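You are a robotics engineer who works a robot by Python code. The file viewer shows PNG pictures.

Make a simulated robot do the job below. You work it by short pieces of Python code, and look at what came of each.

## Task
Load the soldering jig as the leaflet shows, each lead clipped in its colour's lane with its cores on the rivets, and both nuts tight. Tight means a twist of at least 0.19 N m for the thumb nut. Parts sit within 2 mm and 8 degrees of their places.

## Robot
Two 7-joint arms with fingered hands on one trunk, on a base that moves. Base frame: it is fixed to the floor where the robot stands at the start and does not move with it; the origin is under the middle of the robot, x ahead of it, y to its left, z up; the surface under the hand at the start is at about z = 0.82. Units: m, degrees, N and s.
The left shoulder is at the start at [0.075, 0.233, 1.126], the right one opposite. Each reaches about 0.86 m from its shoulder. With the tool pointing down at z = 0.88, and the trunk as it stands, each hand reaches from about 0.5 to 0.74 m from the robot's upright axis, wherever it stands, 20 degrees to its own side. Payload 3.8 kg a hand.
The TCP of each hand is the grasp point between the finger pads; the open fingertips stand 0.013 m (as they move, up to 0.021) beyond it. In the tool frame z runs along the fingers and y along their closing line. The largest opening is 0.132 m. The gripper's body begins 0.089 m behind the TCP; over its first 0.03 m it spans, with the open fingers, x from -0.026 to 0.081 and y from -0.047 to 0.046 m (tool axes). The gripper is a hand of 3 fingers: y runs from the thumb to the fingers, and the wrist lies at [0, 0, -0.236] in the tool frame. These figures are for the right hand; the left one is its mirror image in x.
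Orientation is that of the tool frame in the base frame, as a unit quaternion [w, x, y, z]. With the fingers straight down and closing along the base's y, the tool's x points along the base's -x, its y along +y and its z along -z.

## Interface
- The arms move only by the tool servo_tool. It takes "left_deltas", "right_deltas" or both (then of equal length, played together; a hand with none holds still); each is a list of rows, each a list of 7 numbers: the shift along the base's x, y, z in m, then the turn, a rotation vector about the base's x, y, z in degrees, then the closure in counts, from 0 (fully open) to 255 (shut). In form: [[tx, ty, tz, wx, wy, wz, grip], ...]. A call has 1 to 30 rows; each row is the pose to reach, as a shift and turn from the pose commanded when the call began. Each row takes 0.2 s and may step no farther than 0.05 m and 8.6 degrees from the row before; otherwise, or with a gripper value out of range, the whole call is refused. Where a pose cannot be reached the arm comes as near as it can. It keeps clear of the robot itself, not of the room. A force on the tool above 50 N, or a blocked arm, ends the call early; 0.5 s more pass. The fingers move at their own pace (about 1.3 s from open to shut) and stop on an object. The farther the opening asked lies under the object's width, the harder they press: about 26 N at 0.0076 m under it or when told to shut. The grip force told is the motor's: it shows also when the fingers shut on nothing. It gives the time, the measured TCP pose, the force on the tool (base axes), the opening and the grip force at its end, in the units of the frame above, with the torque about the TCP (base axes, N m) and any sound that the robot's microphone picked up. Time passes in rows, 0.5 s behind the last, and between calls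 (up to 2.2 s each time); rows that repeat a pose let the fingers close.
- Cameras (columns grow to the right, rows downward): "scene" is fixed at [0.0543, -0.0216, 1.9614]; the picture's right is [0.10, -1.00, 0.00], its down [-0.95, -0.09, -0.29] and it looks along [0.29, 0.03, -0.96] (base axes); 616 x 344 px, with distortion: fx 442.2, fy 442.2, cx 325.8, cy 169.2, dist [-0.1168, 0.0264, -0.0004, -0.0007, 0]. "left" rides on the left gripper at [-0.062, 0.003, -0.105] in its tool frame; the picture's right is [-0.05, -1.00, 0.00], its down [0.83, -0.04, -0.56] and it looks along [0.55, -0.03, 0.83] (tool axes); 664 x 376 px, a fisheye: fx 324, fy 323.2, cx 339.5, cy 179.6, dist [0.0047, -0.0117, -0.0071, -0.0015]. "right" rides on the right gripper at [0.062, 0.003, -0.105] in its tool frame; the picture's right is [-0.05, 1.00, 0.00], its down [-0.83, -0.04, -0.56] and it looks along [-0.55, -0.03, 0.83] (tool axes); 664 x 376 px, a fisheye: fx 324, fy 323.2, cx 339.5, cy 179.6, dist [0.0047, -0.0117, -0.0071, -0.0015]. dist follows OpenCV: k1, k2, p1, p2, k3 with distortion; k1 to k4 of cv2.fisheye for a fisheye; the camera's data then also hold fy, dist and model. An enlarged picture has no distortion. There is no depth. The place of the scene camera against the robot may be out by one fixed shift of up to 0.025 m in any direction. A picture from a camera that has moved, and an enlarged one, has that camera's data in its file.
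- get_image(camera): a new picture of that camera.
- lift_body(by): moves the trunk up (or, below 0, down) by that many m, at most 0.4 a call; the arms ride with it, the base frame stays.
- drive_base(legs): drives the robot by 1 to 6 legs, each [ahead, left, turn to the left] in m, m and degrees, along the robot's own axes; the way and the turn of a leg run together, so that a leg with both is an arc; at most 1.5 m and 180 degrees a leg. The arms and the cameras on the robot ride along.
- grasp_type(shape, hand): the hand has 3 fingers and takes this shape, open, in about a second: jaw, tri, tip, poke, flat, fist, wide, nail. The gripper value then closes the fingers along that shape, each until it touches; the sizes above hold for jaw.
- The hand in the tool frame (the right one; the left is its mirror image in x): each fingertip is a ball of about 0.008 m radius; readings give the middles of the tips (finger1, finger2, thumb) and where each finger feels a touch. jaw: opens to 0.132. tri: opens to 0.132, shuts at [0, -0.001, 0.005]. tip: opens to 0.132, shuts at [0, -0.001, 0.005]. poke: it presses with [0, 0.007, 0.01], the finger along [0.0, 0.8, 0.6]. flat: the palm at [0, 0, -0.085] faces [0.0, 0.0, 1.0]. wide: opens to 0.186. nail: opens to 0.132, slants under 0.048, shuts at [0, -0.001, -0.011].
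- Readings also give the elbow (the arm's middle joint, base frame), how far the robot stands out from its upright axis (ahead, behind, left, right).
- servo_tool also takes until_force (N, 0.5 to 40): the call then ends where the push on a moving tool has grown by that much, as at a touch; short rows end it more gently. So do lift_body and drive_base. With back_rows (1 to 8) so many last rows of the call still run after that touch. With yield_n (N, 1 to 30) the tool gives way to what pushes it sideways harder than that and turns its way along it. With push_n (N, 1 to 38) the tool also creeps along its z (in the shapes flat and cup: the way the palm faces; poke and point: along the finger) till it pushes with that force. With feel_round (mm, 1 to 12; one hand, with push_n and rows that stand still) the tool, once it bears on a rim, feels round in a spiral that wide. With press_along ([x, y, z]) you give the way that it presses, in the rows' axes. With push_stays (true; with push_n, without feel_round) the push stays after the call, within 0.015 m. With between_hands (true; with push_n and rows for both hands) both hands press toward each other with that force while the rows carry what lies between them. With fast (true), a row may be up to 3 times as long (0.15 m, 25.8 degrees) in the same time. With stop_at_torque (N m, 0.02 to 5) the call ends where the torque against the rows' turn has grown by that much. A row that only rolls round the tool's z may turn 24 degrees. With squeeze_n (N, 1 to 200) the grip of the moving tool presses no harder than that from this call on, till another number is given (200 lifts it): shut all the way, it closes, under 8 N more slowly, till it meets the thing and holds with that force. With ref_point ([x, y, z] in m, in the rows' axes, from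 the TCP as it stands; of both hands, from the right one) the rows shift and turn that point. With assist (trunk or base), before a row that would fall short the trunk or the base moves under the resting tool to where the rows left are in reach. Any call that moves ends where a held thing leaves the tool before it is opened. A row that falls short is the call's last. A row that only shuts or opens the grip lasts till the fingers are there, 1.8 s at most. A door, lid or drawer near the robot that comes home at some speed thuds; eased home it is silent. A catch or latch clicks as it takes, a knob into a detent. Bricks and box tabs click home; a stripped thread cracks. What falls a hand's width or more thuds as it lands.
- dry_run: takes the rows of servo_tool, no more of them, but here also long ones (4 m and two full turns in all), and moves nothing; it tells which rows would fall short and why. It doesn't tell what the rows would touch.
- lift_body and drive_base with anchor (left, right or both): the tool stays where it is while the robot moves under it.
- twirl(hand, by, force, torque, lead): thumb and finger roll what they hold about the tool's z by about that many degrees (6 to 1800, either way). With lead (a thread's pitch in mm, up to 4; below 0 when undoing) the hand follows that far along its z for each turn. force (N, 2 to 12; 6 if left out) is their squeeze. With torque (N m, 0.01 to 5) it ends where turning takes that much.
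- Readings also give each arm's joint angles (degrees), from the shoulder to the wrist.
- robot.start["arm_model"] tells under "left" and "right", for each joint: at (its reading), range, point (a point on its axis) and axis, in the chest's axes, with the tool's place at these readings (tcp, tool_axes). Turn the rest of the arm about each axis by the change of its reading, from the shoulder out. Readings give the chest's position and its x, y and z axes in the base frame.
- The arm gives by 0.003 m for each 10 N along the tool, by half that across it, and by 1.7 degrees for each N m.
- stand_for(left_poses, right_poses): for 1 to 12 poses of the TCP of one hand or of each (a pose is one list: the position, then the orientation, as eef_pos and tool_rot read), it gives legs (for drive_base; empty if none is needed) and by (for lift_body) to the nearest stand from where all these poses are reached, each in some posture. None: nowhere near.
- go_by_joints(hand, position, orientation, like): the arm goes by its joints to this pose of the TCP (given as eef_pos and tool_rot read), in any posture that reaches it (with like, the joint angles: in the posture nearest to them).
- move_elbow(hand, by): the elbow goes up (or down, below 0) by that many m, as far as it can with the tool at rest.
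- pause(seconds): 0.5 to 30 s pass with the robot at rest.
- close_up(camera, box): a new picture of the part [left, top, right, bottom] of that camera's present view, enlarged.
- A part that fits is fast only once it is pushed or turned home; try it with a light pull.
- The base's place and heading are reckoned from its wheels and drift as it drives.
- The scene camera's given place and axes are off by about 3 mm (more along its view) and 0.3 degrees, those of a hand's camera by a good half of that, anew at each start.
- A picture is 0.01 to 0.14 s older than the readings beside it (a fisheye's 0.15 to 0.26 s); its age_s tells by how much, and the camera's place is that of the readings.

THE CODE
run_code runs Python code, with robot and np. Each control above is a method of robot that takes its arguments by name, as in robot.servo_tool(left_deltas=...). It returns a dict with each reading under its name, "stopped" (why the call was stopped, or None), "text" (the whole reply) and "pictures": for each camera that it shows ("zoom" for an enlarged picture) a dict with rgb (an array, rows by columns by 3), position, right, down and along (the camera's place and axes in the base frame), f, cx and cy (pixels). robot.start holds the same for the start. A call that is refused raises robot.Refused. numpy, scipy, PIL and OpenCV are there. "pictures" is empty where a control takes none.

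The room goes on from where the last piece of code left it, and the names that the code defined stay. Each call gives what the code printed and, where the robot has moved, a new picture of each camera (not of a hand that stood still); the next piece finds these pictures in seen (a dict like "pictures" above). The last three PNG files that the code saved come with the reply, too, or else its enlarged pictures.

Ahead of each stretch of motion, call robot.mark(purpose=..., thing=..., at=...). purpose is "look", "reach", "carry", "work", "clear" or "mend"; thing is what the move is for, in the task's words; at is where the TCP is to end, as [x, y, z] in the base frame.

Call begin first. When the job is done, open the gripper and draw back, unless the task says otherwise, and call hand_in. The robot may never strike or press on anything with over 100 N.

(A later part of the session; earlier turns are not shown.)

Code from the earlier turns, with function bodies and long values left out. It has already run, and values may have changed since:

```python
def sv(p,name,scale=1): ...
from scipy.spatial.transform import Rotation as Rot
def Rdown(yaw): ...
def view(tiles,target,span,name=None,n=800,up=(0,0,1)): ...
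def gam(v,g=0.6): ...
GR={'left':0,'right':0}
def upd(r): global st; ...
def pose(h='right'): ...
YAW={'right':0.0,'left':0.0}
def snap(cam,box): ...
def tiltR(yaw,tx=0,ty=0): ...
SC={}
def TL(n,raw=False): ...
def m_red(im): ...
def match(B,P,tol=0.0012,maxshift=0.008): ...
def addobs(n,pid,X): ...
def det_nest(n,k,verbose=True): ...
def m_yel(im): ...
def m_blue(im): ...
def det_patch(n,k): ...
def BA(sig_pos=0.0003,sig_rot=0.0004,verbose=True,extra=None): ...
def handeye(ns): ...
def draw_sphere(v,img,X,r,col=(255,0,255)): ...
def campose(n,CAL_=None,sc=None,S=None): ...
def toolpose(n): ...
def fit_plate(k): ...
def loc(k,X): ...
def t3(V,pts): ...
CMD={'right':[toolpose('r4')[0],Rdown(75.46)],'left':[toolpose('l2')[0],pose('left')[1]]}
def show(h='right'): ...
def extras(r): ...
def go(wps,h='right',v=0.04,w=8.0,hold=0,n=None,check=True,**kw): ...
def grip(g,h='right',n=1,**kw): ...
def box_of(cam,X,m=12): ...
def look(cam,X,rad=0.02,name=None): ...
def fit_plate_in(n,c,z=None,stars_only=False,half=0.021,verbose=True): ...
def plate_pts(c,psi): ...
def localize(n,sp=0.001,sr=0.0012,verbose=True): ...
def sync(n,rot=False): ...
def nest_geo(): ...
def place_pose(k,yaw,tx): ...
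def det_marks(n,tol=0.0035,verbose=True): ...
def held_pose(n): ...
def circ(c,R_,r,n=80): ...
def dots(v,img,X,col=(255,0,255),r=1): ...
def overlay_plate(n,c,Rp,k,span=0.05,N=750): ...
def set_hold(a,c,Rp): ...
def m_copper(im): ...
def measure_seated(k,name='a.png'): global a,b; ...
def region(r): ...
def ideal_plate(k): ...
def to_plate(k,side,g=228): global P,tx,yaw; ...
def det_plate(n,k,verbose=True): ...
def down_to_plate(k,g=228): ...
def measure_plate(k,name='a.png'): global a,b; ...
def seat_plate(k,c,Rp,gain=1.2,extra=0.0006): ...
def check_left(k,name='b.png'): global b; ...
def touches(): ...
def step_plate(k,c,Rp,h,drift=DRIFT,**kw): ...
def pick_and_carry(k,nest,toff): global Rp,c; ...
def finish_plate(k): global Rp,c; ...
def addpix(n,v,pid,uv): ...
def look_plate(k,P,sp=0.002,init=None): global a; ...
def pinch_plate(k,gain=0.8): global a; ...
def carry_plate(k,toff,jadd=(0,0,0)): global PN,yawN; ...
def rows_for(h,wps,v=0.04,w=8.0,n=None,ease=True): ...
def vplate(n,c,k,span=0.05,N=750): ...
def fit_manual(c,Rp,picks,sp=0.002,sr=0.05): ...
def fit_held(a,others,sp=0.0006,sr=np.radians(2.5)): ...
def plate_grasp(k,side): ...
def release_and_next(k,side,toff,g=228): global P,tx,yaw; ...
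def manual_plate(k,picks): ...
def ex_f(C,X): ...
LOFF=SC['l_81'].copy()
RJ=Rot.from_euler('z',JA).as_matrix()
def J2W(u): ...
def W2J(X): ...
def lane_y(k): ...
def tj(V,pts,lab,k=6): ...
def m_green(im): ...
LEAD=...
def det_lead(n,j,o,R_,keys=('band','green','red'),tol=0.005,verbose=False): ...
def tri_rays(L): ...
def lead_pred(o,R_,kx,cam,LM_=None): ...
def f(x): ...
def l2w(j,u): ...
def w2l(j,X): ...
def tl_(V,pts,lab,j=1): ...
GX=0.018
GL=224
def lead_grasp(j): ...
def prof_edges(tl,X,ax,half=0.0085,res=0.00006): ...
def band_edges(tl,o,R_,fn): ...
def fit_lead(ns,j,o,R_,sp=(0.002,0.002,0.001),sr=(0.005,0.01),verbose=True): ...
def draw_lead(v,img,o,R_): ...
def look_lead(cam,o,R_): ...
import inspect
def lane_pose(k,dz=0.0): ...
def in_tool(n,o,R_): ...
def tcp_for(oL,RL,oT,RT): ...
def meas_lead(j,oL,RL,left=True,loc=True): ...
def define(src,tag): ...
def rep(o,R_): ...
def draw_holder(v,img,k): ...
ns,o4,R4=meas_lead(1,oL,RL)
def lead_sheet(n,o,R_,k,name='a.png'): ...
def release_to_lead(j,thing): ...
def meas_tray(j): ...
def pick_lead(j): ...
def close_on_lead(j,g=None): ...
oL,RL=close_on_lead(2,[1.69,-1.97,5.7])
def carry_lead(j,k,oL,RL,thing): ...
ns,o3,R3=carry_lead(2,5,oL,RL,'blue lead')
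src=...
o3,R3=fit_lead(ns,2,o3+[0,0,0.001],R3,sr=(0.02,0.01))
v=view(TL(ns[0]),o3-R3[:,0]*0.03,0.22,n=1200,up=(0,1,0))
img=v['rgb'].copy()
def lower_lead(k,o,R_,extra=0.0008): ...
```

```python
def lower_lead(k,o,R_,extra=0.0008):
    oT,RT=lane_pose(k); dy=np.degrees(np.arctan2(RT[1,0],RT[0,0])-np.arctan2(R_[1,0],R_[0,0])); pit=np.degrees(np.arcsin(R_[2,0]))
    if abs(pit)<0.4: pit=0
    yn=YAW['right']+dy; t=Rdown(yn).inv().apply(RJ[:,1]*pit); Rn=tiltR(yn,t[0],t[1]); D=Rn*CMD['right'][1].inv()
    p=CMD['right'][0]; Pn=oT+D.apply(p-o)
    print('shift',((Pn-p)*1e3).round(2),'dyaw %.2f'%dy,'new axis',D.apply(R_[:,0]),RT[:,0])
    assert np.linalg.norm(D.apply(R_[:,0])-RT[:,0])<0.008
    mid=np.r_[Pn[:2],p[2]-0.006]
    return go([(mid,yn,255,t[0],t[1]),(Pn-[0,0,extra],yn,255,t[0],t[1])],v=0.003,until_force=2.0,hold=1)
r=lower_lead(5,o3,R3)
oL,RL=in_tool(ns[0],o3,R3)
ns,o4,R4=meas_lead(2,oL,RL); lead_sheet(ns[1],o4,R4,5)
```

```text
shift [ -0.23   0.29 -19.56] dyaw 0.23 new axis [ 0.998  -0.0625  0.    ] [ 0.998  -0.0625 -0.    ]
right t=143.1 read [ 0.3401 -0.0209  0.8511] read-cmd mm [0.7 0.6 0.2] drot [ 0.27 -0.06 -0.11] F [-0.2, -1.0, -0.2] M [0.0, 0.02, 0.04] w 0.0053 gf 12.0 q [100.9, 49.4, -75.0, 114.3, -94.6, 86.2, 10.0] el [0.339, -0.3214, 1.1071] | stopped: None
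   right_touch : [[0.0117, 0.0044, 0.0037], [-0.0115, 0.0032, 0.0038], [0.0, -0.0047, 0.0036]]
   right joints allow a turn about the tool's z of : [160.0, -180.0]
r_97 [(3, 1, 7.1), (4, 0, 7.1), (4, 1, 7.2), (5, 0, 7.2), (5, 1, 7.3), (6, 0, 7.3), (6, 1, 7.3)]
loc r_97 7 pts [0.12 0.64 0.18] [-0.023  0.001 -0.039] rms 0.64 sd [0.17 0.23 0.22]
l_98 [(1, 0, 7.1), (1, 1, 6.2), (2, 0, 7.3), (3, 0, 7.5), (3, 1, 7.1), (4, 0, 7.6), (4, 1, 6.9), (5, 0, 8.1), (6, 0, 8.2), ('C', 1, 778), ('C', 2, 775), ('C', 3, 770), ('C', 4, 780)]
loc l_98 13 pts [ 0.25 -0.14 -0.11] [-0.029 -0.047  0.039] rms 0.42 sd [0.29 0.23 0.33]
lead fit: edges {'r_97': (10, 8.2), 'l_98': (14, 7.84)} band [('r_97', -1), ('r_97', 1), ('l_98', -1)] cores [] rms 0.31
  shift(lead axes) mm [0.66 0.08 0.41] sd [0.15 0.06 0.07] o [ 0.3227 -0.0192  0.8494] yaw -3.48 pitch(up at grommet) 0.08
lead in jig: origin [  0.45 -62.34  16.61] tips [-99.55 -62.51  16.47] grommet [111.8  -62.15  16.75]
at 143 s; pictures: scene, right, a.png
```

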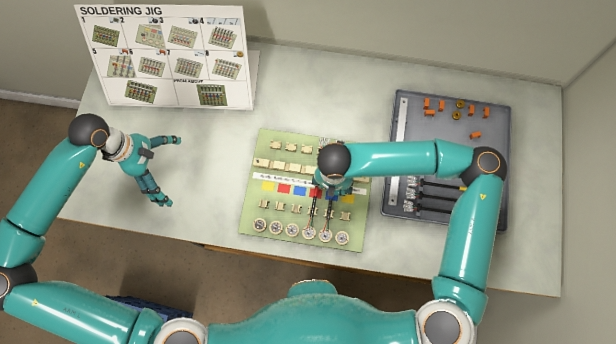

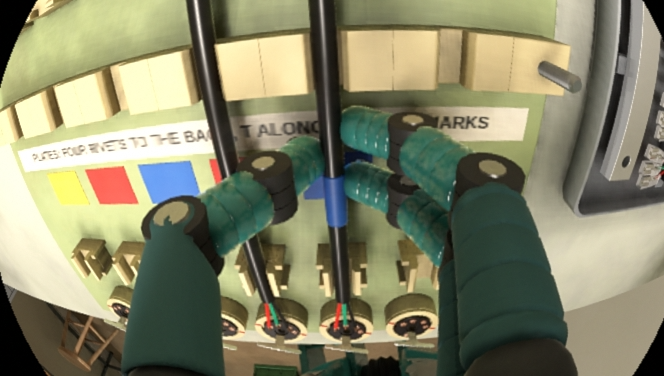

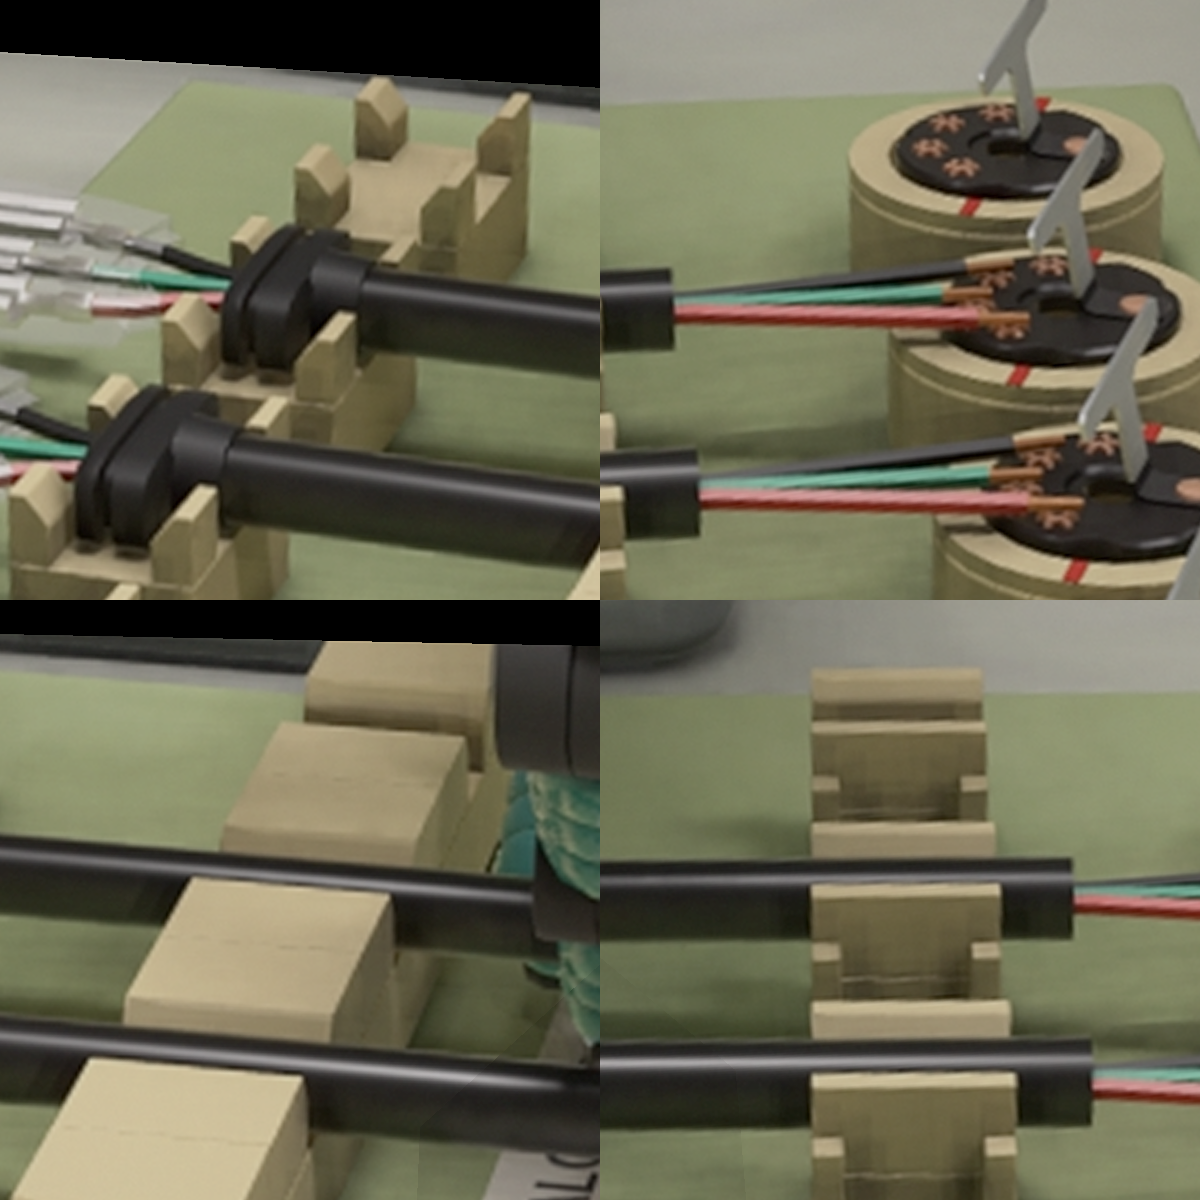

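```python
r=release_to_lead(3,('blue lead','yellow lead'))
a=meas_tray(3)
def check_lane(k,j,name='b.png'):
    o,R_=lane_pose(k); b=look('left',np.r_[o+np.outer([-0.11,0,0.14],R_[:,0]),[J2W([x,y,0.01]) for x in (-0.11,0.0) for y in (0.105,-0.06)]],0.016); SC[b]=LOFF.copy(); det_marks(b,verbose=False); localize(b)
    o,R_=fit_lead([b],j,o,R_,sp=(0.002,0.0003,0.002),sr=(0.02,0.002)); rep(o,R_)
    v=view(TL(b),o+R_[:,0]*0.015,0.28,n=1400); sv(gam(v['rgb'][500:900],0.8),name)
check_lane(5,2)
```

```text
right t=144.4 read [ 0.3402 -0.0209  0.851 ] read-cmd mm [0.8 0.6 0.1] drot [ 0.16  0.05 -0.23] F [0.1, 0.2, -0.1] M [-0.01, 0.02, 0.0] w 0.0155 gf 0.1 q [100.9, 49.4, -75.0, 114.3, -94.6, 86.2, 10.0] el [0.339, -0.3214, 1.1071] | stopped: None
   right_mean force : [-0.12, -0.44, 0.04]
   right joints allow a turn about the tool's z of : [160.0, -180.0]
   tips [[0.012, 0.0154, 0.0062], [-0.0125, 0.0158, 0.0054], [-0.0006, -0.0163, 0.004]]
right t=147.9 read [ 0.4067 -0.3462  0.8762] read-cmd mm [ 1.6 -0.4  2.1] drot [-0.24  0.09  0.1 ] F [0.1, 0.5, -0.2] M [0.01, -0.01, 0.0] w 0.0162 gf 0.0 q [81.9, 98.3, -65.7, 111.9, -82.9, 77.7, -132.4] el [0.1763, -0.5264, 1.1752] | stopped: None
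   right_mean force : [-0.02, -0.38, -0.02]
   right joints allow a turn about the tool's z of : [300.0, -40.0]
lead fit: edges {'r_99': (17, 8.34)} band [('r_99', -1), ('r_99', 1)] cores ['green', 'red'] rms 0.29
  shift(lead axes) mm [-0.27 -0.69  0.2 ] sd [0.31 0.05 0.42] o [ 0.4047 -0.3644  0.8394] yaw 86.50 pitch(up at grommet) -0.04
lead grasp pt in tool [ 0.45 -1.14 37.34]
loc l_100 13 pts [ 0.11  0.01 -0.14] [-0.038 -0.002  0.039] rms 0.40 sd [0.29 0.23 0.33]
lead fit: edges {'l_100': (18, 7.96)} band [('l_100', -1)] cores [] rms 0.21
  shift(lead axes) mm [ 0.15  0.   -0.08] sd [0.2  0.3  0.15] o [ 0.3224 -0.0199  0.849 ] yaw -3.58 pitch(up at grommet) 0.09
lead in jig: origin [  0.15 -63.03  16.22] tips [-99.85 -63.03  16.06] grommet [111.5  -63.03  16.4 ]
at 148 s; pictures: scene, right, a.png, b.png
```

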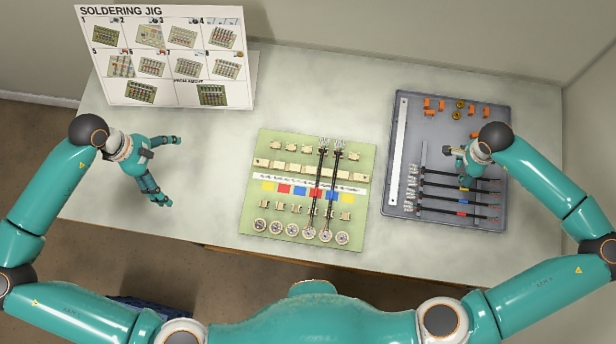

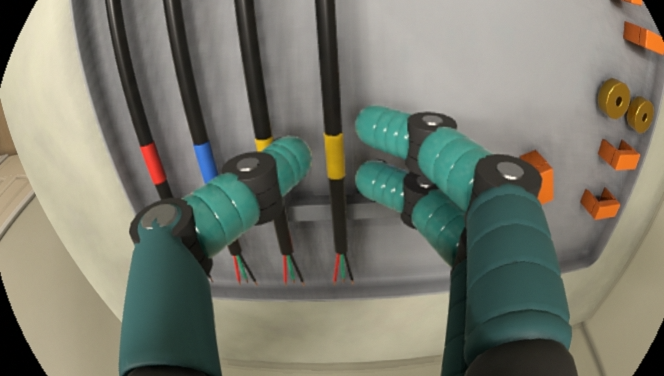

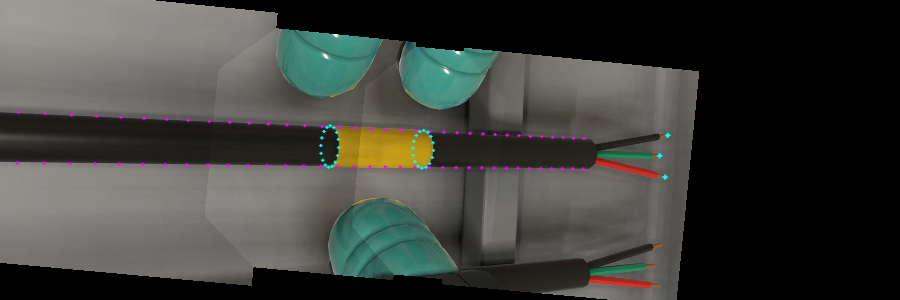

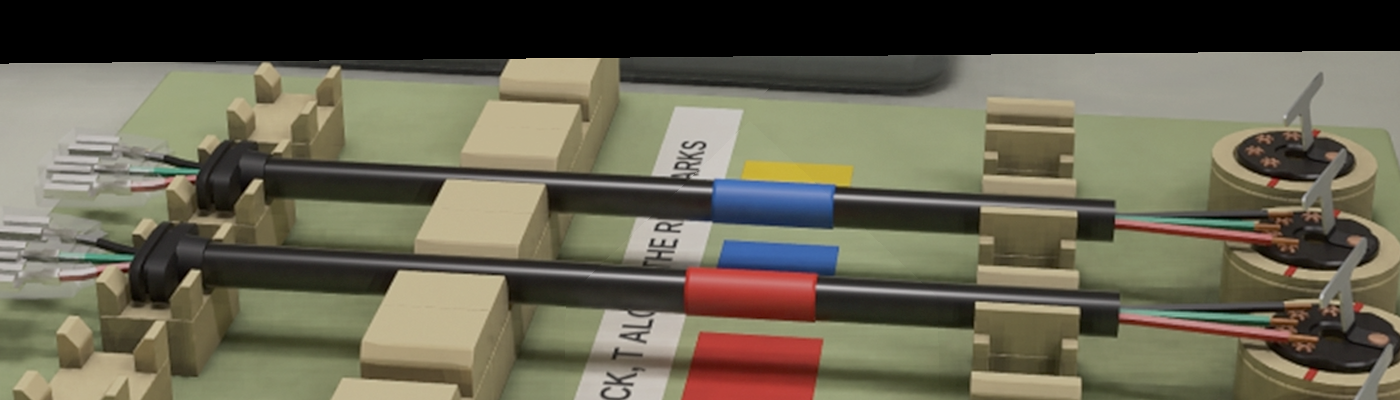

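```python
def pick_lead(j):
    o,R_=LEAD[j]['o'],LEAD[j]['R']; yaw=np.degrees(np.arctan2(R_[1,0],R_[0,0]))+180
    X=o+R_[:,0]*GX; X[2]=0.8394
    P=X-Rdown(yaw).apply([0,-0.0005,0.0040])
    go([(P,yaw,GL)],v=0.010,hold=3)
    a=look_lead('right',o,R_); o,R_=fit_lead([a],j,o,R_,sp=(0.002,0.002,0.0004),sr=(0.002,0.01),cores=True)
    g=in_tool(a,o+R_[:,0]*GX,R_)[0]*1e3; print('lead grasp pt in tool',g.round(2))
    assert abs(g[0])<3 and abs(g[1]+0.6)<2 and abs(g[2]-4.0)<1.8
    grip(255,squeeze_n=12); assert touches()==3
    a=look_lead('right',o,R_); o,R_=fit_lead([a],j,o,R_,sp=(0.002,0.002,0.0005),sr=(0.002,0.01),cores=True)
    oL,RL=in_tool(a,o,R_); print('held',(oL*1e3).round(2),RL[:,0])
    v=view(TL(a),o-R_[:,0]*0.02,0.22,n=900,up=(1,0,0)); img=v['rgb'].copy(); draw_lead(v,img,o,R_); sv(img[300:600],'a.png')
    return oL,RL
define(inspect.getsource(meas_lead).replace("fit_lead(ns,j,o,R_)","fit_lead(ns,j,o,R_,sr=(0.02,0.01))"),'meas_lead')
oL,RL=pick_lead(3)
```

```text
right t=149.6 read [ 0.4069 -0.3471  0.8447] read-cmd mm [ 0.7 -0.7  1.3] drot [-0.16  0.    0.15] F [-0.4, -0.5, 0.1] M [-0.02, 0.0, 0.0] w 0.0162 gf 0.0 q [78.7, 96.4, -67.0, 111.2, -85.8, 73.9, -131.9] el [0.1797, -0.5257, 1.1626] | stopped: None
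   right_mean force : [-0.44, 0.02, 0.01]
   right joints allow a turn about the tool's z of : [300.0, -40.0]
lead fit: edges {'r_101': (14, 8.29)} band [('r_101', -1), ('r_101', 1)] cores ['red'] rms 0.30
  shift(lead axes) mm [0.14 0.33 0.12] sd [0.34 0.06 0.39] o [ 0.4043 -0.3642  0.8396] yaw 86.55 pitch(up at grommet) -0.06
lead grasp pt in tool [ 1.66 -1.69  5.  ]
right t=150.7 read [ 0.4069 -0.3471  0.8449] read-cmd mm [ 0.7 -0.7  1.5] drot [-0.16  0.    0.15] F [-0.2, 0.6, -0.8] M [0.01, 0.0, -0.01] w 0.0043 gf 12.0 q [78.8, 96.4, -67.0, 111.2, -85.8, 74.0, -131.9] el [0.1797, -0.5257, 1.1626] | stopped: None
   right_mean force : [0.3, 0.05, 0.28]
   right_touch : [[0.0103, 0.0036, 0.0063], [-0.012, 0.004, 0.0055], [-0.0004, -0.0052, 0.005]]
   right joints allow a turn about the tool's z of : [300.0, -40.0]
   tips [[0.0118, 0.0085, 0.0049], [-0.0114, 0.0096, 0.0054], [0.0002, -0.0113, 0.004]]
lead fit: edges {'r_102': (12, 8.3)} band [('r_102', -1), ('r_102', 1)] cores ['red'] rms 0.30
  shift(lead axes) mm [-0.02 -0.42  0.04] sd [0.38 0.06 0.44] o [ 0.4048 -0.3643  0.8396] yaw 87.20 pitch(up at grommet) -0.07
held [-16.37  -1.28   5.15] [ 0.9999 -0.0139  0.0012]
at 151 s; pictures: scene, right, a.png
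```

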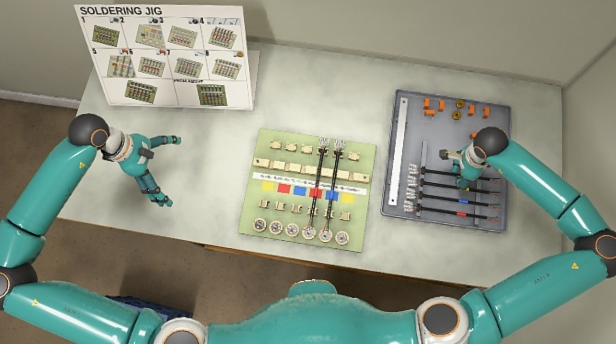

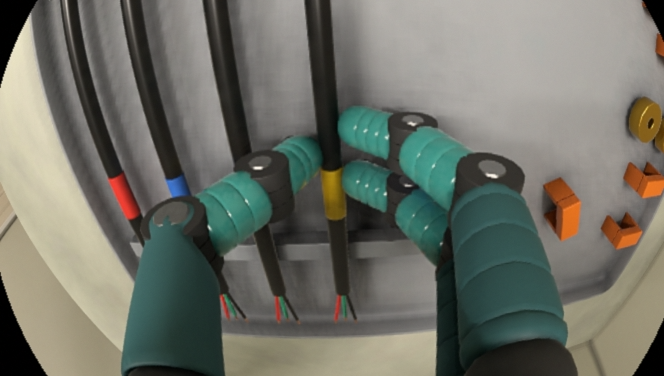

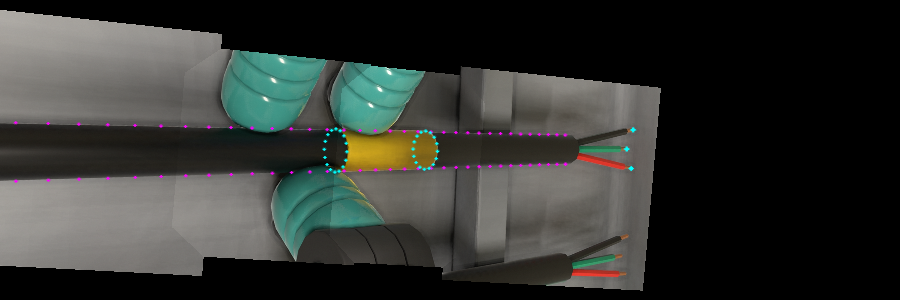

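```python
ns,o3,R3=carry_lead(3,6,oL,RL,'yellow lead')
```

```text
right t=154.5 read [ 0.3357 -0.0637  0.8737] read-cmd mm [-0.1  0.6 -0.5] drot [-0.23  0.01 -0.02] F [0.7, -0.4, -0.4] M [0.0, 0.01, -0.01] w 0.0035 gf 12.5 q [100.2, 57.5, -71.7, 120.0, -90.5, 88.0, 8.3] el [0.3258, -0.3636, 1.1218] | stopped: None
   right_mean force : [-0.24, 0.22, -0.11]
   right_touch : [[0.0111, 0.0044, 0.0064], [-0.0122, 0.0037, 0.0063], [-0.0005, -0.0053, 0.0051]]
   right joints allow a turn about the tool's z of : [160.0, -180.0]
r_103 [(4, 1, 7.0), (5, 0, 7.0), (5, 1, 7.1), (6, 0, 7.1), (6, 1, 7.2)]
loc r_103 5 pts [ 1.    0.11 -0.14] [-0.005 -0.017 -0.018] rms 0.30 sd [0.25 0.25 0.26]
l_104 [(1, 0, 7.1), (1, 1, 6.2), (2, 0, 7.3), (3, 0, 7.4), (3, 1, 7.1), (4, 0, 7.7), (4, 1, 6.9), (5, 0, 7.8), (6, 0, 8.1), ('C', 1, 778), ('C', 2, 777), ('C', 3, 774), ('C', 4, 784)]
loc l_104 13 pts [ 0.15 -0.28 -0.2 ] [-0.039  0.002  0.033] rms 0.45 sd [0.29 0.23 0.33]
lead fit: edges {'r_103': (5, 8.14), 'l_104': (12, 7.83)} band [('r_103', -1), ('l_104', -1)] cores [] rms 0.93
  shift(lead axes) mm [-1.24 -1.12  0.45] sd [0.36 0.12 0.08] o [ 0.3182 -0.0622  0.869 ] yaw -2.46 pitch(up at grommet) -0.58
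lead in jig: origin [  -1.4  -105.57   36.22] tips [-101.38 -107.52   37.23] grommet [ 109.92 -103.4    35.1 ]
at 155 s; pictures: scene, right, a.png
```

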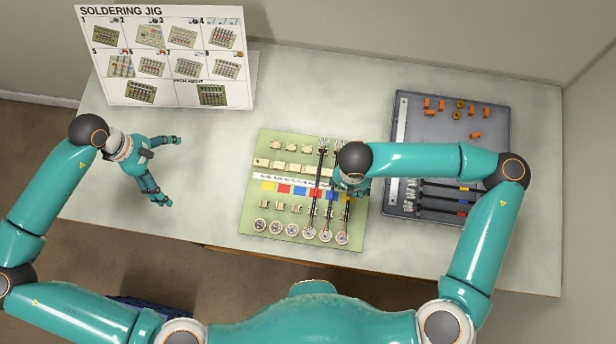

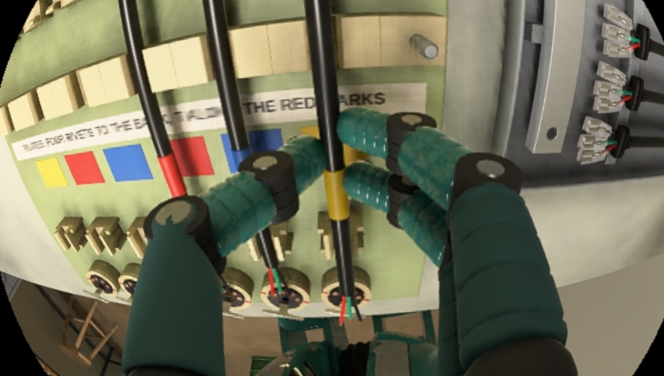

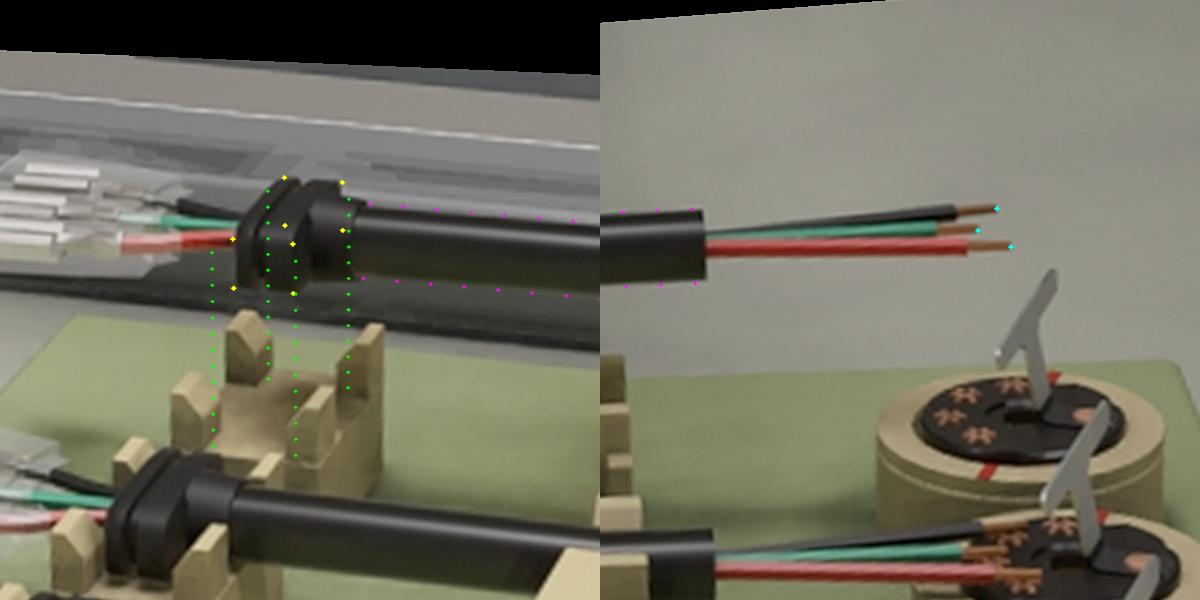

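```python
def overlays(ns,o3,R3):
    v=view(TL(ns[1]),o3+R3[:,0]*0.015,0.28,n=1400); img=v['rgb'].copy(); draw_lead(v,img,o3,R3); A=img[550:850]
    v=view(TL(ns[0]),o3+R3[:,0]*0.0,0.2,n=1400,up=(0,1,0)); img=v['rgb'].copy(); draw_lead(v,img,o3,R3); sv(np.vstack([A,img[500:900]]),'a.png')
o3,R3=fit_lead(ns,3,o3,R3,sr=(0.02,0.02)); rep(o3,R3); overlays(ns,o3,R3)
```

```text
lead fit: edges {'r_103': (5, 8.29), 'l_104': (11, 7.83)} band [('r_103', -1), ('l_104', -1)] cores [] rms 1.03
  shift(lead axes) mm [-0.03 -0.16 -0.07] sd [0.29 0.15 0.09] o [ 0.3181 -0.0624  0.8689] yaw -2.26 pitch(up at grommet) -0.51
lead in jig: origin [  -1.43 -105.74   36.15] tips [-101.4  -108.03   37.05] grommet [ 109.89 -103.18   35.15]
at 155 s; pictures: a.png
```

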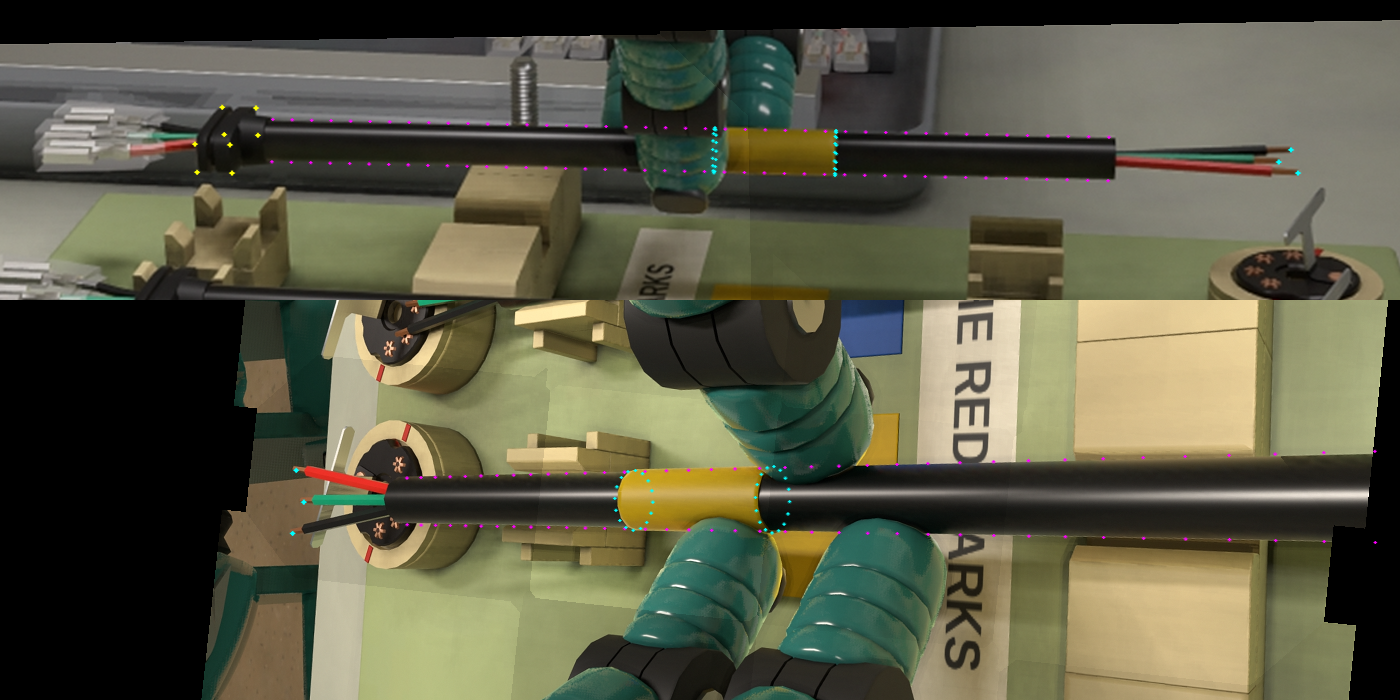

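```python
R3=Rot.from_euler('z',-0.12,degrees=True).as_matrix()@R3; o3=o3+RJ[:,1]*0.0001
def put_lead(j,k,ns,o3,R3):
    r=lower_lead(k,o3,R3,extra=0.001)
    oL,RL=in_tool(ns[0],o3,R3)
    ns,o4,R4=meas_lead(j,oL,RL); lead_sheet(ns[1],o4,R4,k); return ns,o4,R4
ns,o4,R4=put_lead(3,6,ns,o3,R3)
```

```text
shift [  1.37   0.12 -19.69] dyaw -1.20 new axis [ 0.998  -0.0625 -0.    ] [ 0.998  -0.0625 -0.    ]
right t=156.8 read [ 0.3387 -0.0631  0.8556] read-cmd mm [1.5 1.1 2.1] drot [-0.1   0.06 -0.19] F [-0.2, 0.9, 1.2] M [0.0, 0.01, -0.01] w 0.0034 gf 12.0 q [98.4, 56.9, -72.9, 119.6, -93.5, 86.7, 9.1] el [0.324, -0.3645, 1.1126] | stopped: stopped in row 9 (right hand): the force on the tool changed by as much as was asked; the commanded pose now lies on the row's line, as far along as the tool got
   right_touch : [[0.0112, 0.003, 0.006], [-0.0116, 0.0039, 0.0061], [-0.0006, -0.0052, 0.0053]]
   right joints allow a turn about the tool's z of : [160.0, -180.0]
   stopped in row 9 (right hand) : the force on the tool changed by as much as was asked; the commanded pose now lies on the row's line, as far along as the tool got
r_105 [(4, 1, 7.3), (5, 0, 7.2), (5, 1, 7.3), (6, 0, 7.3), (6, 1, 7.4)]
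loc r_105 5 pts [-0.1  -0.63 -0.99] [-0.005 -0.016  0.013] rms 0.21 sd [0.23 0.24 0.25]
l_106 [(1, 0, 7.2), (1, 1, 6.3), (2, 0, 7.4), (3, 0, 7.5), (3, 1, 7.1), (4, 0, 7.7), (4, 1, 7.0), (5, 0, 8.0), (6, 0, 8.1), ('C', 1, 777), ('C', 2, 776), ('C', 3, 771), ('C', 4, 782)]
loc l_106 13 pts [ 0.32 -0.43 -0.15] [-0.017 -0.047  0.026] rms 0.40 sd [0.29 0.23 0.33]
lead fit: edges {'r_105': (9, 8.61), 'l_106': (11, 7.87)} band [('r_105', -1), ('r_105', 1), ('l_106', -1)] cores [] rms 0.70
  shift(lead axes) mm [-0.69 -0.72 -0.32] sd [0.17 0.09 0.09] o [ 0.3209 -0.0622  0.85  ] yaw -3.69 pitch(up at grommet) 0.41
lead in jig: origin [   1.29 -105.32   17.17] tips [ -98.7  -105.13   16.46] grommet [ 112.64 -105.54   17.96]
at 161 s; pictures: scene, right, a.png
```

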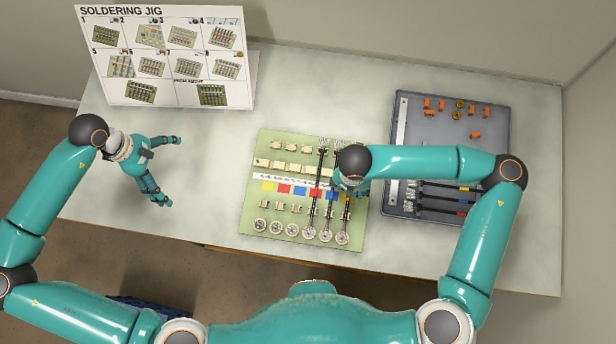

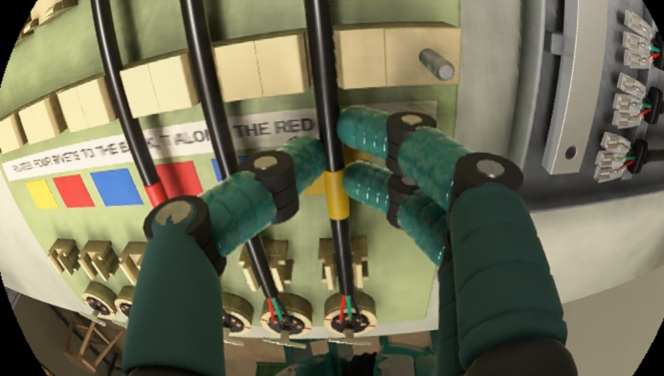

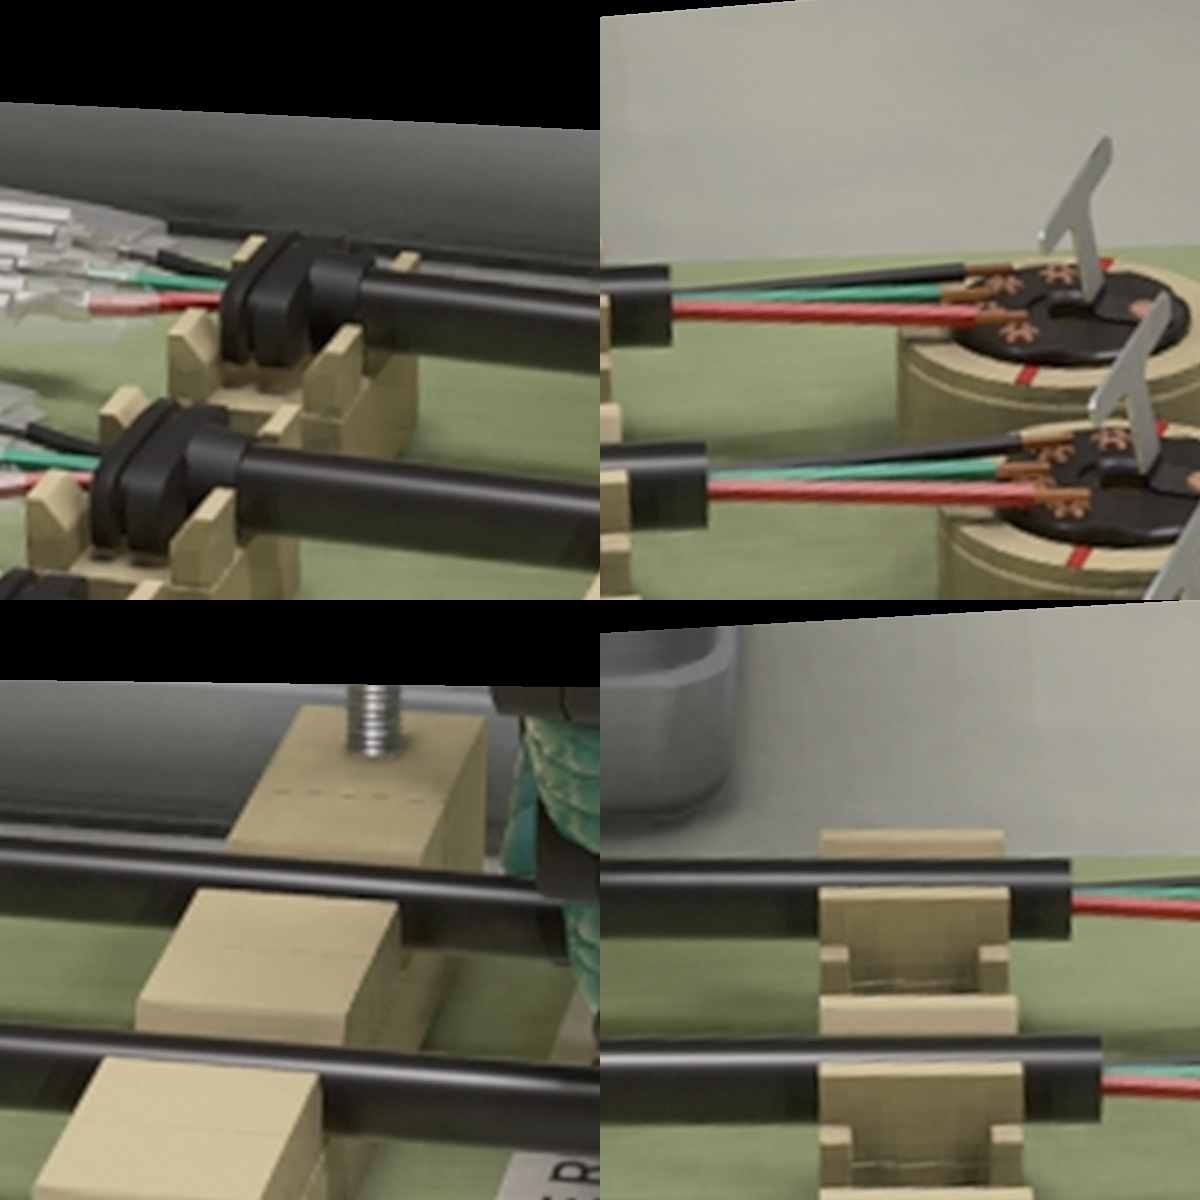

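```python
def nudge(d,g=None,hold=2,**kw):
    d=np.array(d,float); g=GR['right'] if g is None else g
    r=upd(robot.servo_tool(right_deltas=[[*(d/2),0,0,0,g]]+[[*d,0,0,0,g]]*(1+hold),**kw)); CMD['right'][0]=CMD['right'][0]+d; show(); extras(r); return r
print(TL(ns[0])[0]['position'],campose(ns[0])[0])
r=nudge(RJ@np.array([-0.0009,0,-0.0012]),until_force=3)
oL,RL=in_tool(ns[0],o4,R4)
ns,o4,R4=meas_lead(3,oL,RL); lead_sheet(ns[1],o4,R4,6)
```

```text
[ 0.3968 -0.0738  0.9584] [ 0.3968 -0.0738  0.9584]
right t=161.8 read [ 0.3371 -0.0632  0.8539] read-cmd mm [-0.7 -0.2 -0.5] drot [-0.1   0.06 -0.19] F [0.9, 0.2, -0.5] M [0.03, 0.02, 0.02] w 0.0034 gf 12.1 q [98.3, 56.8, -72.9, 119.7, -93.6, 86.7, 9.3] el [0.324, -0.3645, 1.1126] | stopped: None
   right_mean force : [0.46, 0.91, -0.16]
   right_touch : [[0.0109, 0.0031, 0.0059], [-0.0115, 0.0035, 0.0065], [0.0, -0.0052, 0.0059]]
   right joints allow a turn about the tool's z of : [160.0, -180.0]
r_107 [(4, 1, 7.2), (5, 0, 7.1), (5, 1, 7.2), (6, 0, 7.2), (6, 1, 7.3)]
loc r_107 5 pts [ 0.46  0.11 -0.2 ] [ 0.038 -0.012  0.013] rms 0.36 sd [0.23 0.24 0.24]
l_108 [(1, 0, 7.2), (1, 1, 6.3), (2, 0, 7.4), (3, 0, 7.6), (3, 1, 7.2), (4, 0, 7.9), (4, 1, 7.0), (5, 0, 8.1), (6, 0, 8.2), ('C', 1, 779), ('C', 2, 778), ('C', 3, 772), ('C', 4, 783)]
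loc l_108 13 pts [ 0.23 -0.43 -0.11] [ 0.002 -0.071  0.025] rms 0.43 sd [0.29 0.23 0.32]
lead fit: edges {'r_107': (9, 8.56), 'l_108': (14, 7.83)} band [('r_107', -1), ('r_107', 1), ('l_108', -1)] cores [] rms 0.71
  shift(lead axes) mm [ 0.44 -0.6   1.01] sd [0.17 0.09 0.07] o [ 0.3204 -0.0621  0.8492] yaw -3.49 pitch(up at grommet) -0.06
lead in jig: origin [   0.83 -105.3    16.43] tips [ -99.17 -105.46   16.54] grommet [ 112.18 -105.12   16.31]
at 162 s; pictures: scene, a.png
```

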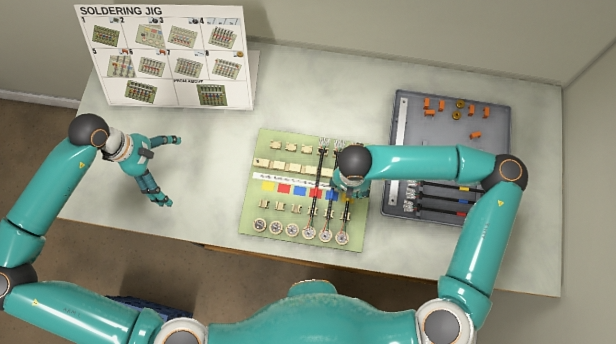

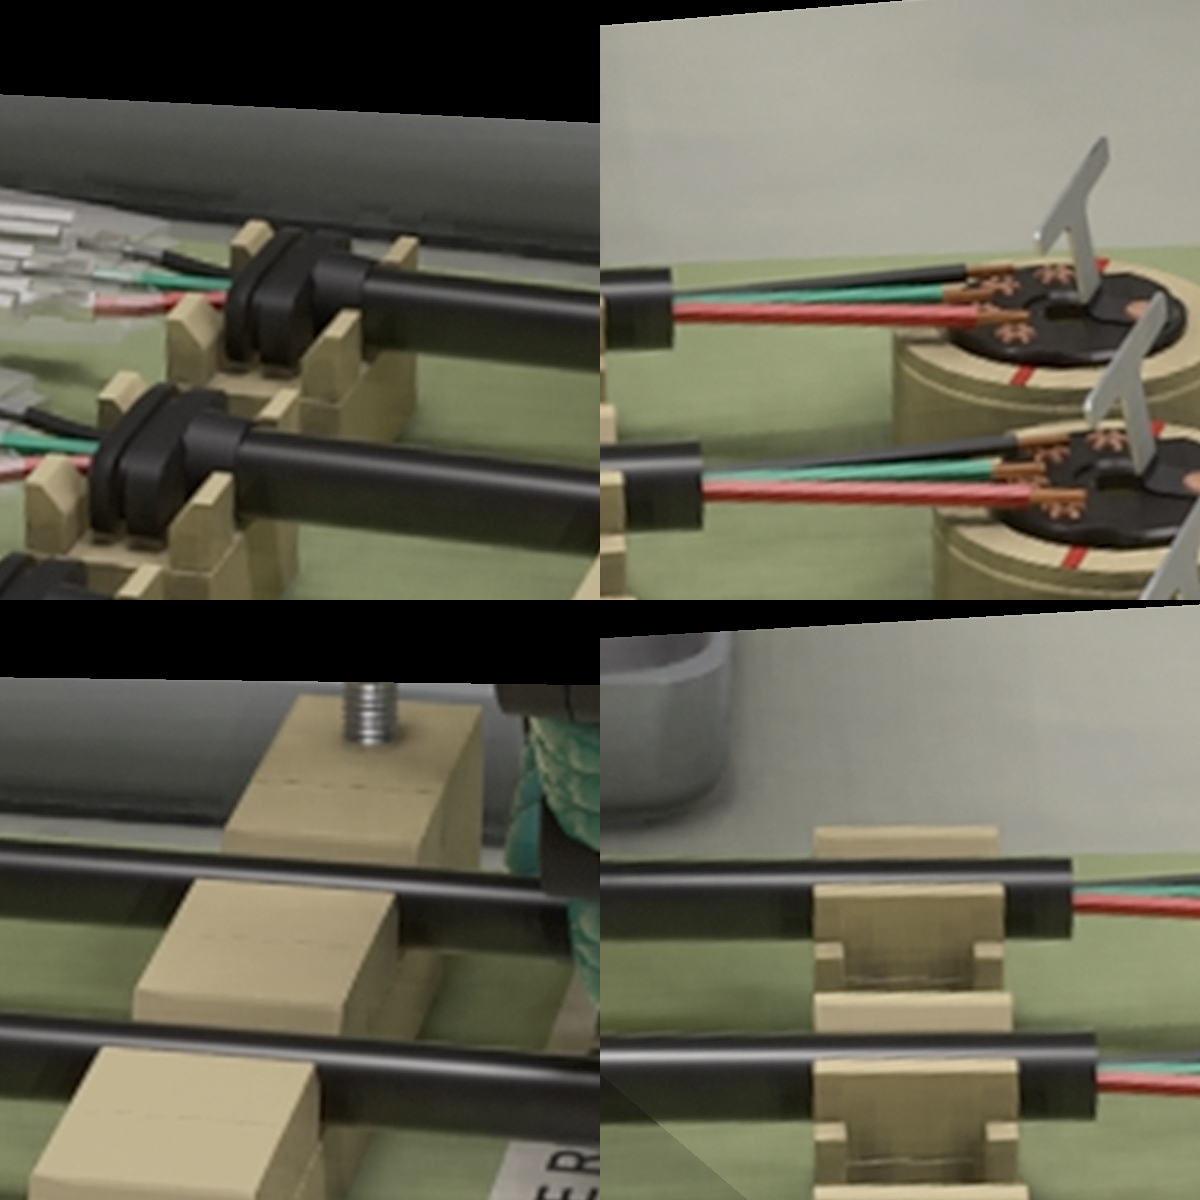

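```python
CMD['right'][0]=CMD['right'][0]+np.array([-0.0006,-0.0006,-0.0003])
r=release_to_lead(4,('yellow lead','second yellow lead'))
a=meas_tray(4)
check_lane(6,3)
```

```text
right t=163.0 read [ 0.3371 -0.0633  0.8539] read-cmd mm [-0.1  0.3 -0.2] drot [-0.1   0.06 -0.19] F [0.8, -0.8, -0.3] M [0.01, 0.01, 0.02] w 0.0144 gf 0.1 q [98.3, 56.8, -72.9, 119.7, -93.6, 86.7, 9.2] el [0.324, -0.3645, 1.1126] | stopped: None
   right_mean force : [-0.06, 0.11, 0.22]
   right joints allow a turn about the tool's z of : [160.0, -180.0]
   tips [[0.0118, 0.0163, 0.0057], [-0.0119, 0.0157, 0.0053], [0.0002, -0.0171, 0.0047]]
right t=166.5 read [ 0.3693 -0.3442  0.8748] read-cmd mm [-1.9 -0.6  0.7] drot [ 0.08  0.08 -0.15] F [0.2, 0.1, 0.1] M [0.04, 0.03, 0.01] w 0.0148 gf 0.0 q [80.4, 103.3, -65.8, 120.0, -82.4, 75.1, -129.5] el [0.1528, -0.5366, 1.1862] | stopped: None
   right_mean force : [0.14, -0.05, -0.32]
   right joints allow a turn about the tool's z of : [300.0, -40.0]
lead fit: edges {'r_109': (16, 8.32)} band [('r_109', -1), ('r_109', 1)] cores ['green', 'red'] rms 0.23
  shift(lead axes) mm [ 0.41 -0.4   0.1 ] sd [0.28 0.05 0.37] o [ 0.3705 -0.3615  0.8393] yaw 86.44 pitch(up at grommet) -0.02
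lead grasp pt in tool [ 0.63  1.87 35.43]
loc l_110 13 pts [ 0.02 -0.31 -0.06] [-0.006 -0.031  0.023] rms 0.38 sd [0.29 0.23 0.32]
lead fit: edges {'l_110': (18, 7.89)} band [('l_110', -1)] cores [] rms 0.36
  shift(lead axes) mm [ 0.58 -0.    0.26] sd [0.2  0.3  0.14] o [ 0.3202 -0.0619  0.8493] yaw -3.58 pitch(up at grommet) -0.06
lead in jig: origin [   0.58 -105.06   16.56] tips [ -99.42 -105.06   16.67] grommet [ 111.93 -105.06   16.44]
at 167 s; pictures: scene, right, a.png, b.png
```

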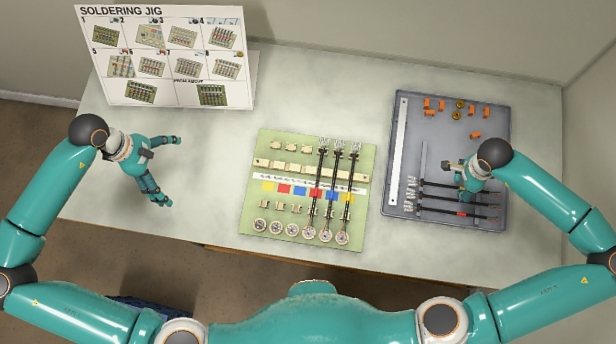

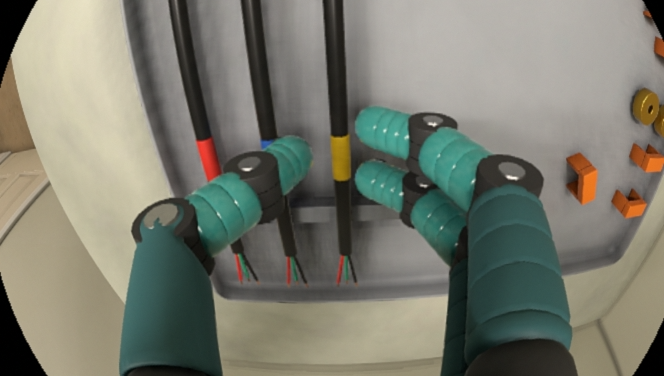

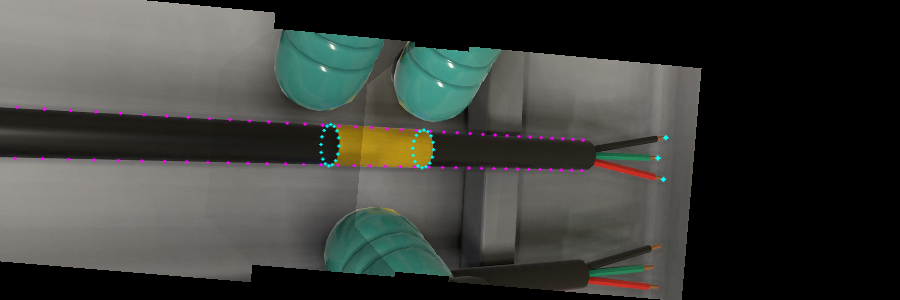

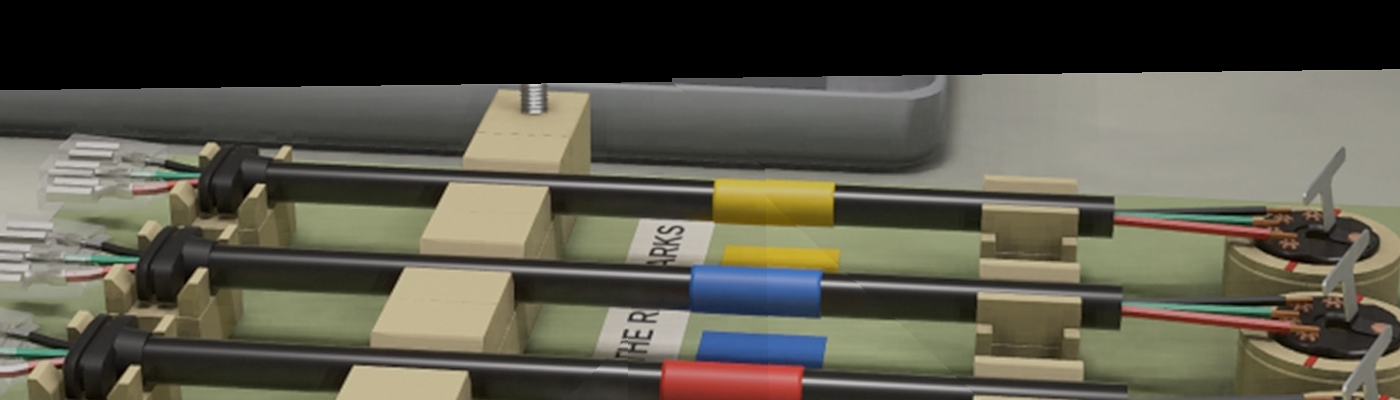

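```python
def blend(f=0.6): CMD['right'][0]=CMD['right'][0]+f*(pose('right')[0]-CMD['right'][0])
blend()
oL,RL=pick_lead(4)
```

```text
right t=168.2 read [ 0.3721 -0.3433  0.8432] read-cmd mm [ 0.   0.3 -0.2] drot [ 0.08  0.08 -0.16] F [-0.1, 0.9, -0.1] M [-0.02, 0.01, 0.03] w 0.0148 gf 0.1 q [77.4, 100.8, -67.3, 119.0, -86.0, 71.7, -128.6] el [0.1615, -0.5347, 1.1709] | stopped: None
   right_mean force : [-0.08, 0.39, -0.08]
   right joints allow a turn about the tool's z of : [300.0, -40.0]
lead fit: edges {'r_111': (16, 8.31)} band [('r_111', -1), ('r_111', 1)] cores ['red'] rms 0.66
  shift(lead axes) mm [-0.01  0.33  0.03] sd [0.34 0.06 0.36] o [ 0.3701 -0.3615  0.8394] yaw 86.53 pitch(up at grommet) -0.03
lead grasp pt in tool [-0.09 -1.32  4.1 ]
right t=169.3 read [ 0.372  -0.3433  0.8434] read-cmd mm [-0.1  0.3  0. ] drot [ 0.08  0.08 -0.16] F [-0.1, 0.2, 0.3] M [-0.01, 0.01, 0.02] w 0.0039 gf 12.3 q [77.4, 100.8, -67.3, 119.0, -85.9, 71.7, -128.6] el [0.1637, -0.5346, 1.1716] | stopped: None
   right_mean force : [0.0, 0.2, 0.1]
   right_touch : [[0.0117, 0.0048, 0.0047], [-0.0115, 0.0051, 0.006], [0.0, -0.0039, 0.0052]]
   right joints allow a turn about the tool's z of : [300.0, -40.0]
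   tips [[0.0114, 0.0113, 0.0049], [-0.0113, 0.011, 0.0058], [-0.0007, -0.0093, 0.0038]]
lead fit: edges {'r_112': (13, 8.33)} band [('r_112', -1), ('r_112', 1)] cores ['red'] rms 0.73
  shift(lead axes) mm [ 0.01 -0.64  0.05] sd [0.39 0.07 0.44] o [ 0.3708 -0.3615  0.8394] yaw 87.35 pitch(up at grommet) -0.04
held [-18.07  -0.61   4.26] [ 0.9999 -0.0122  0.0023]
at 169 s; pictures: scene, right, a.png
```

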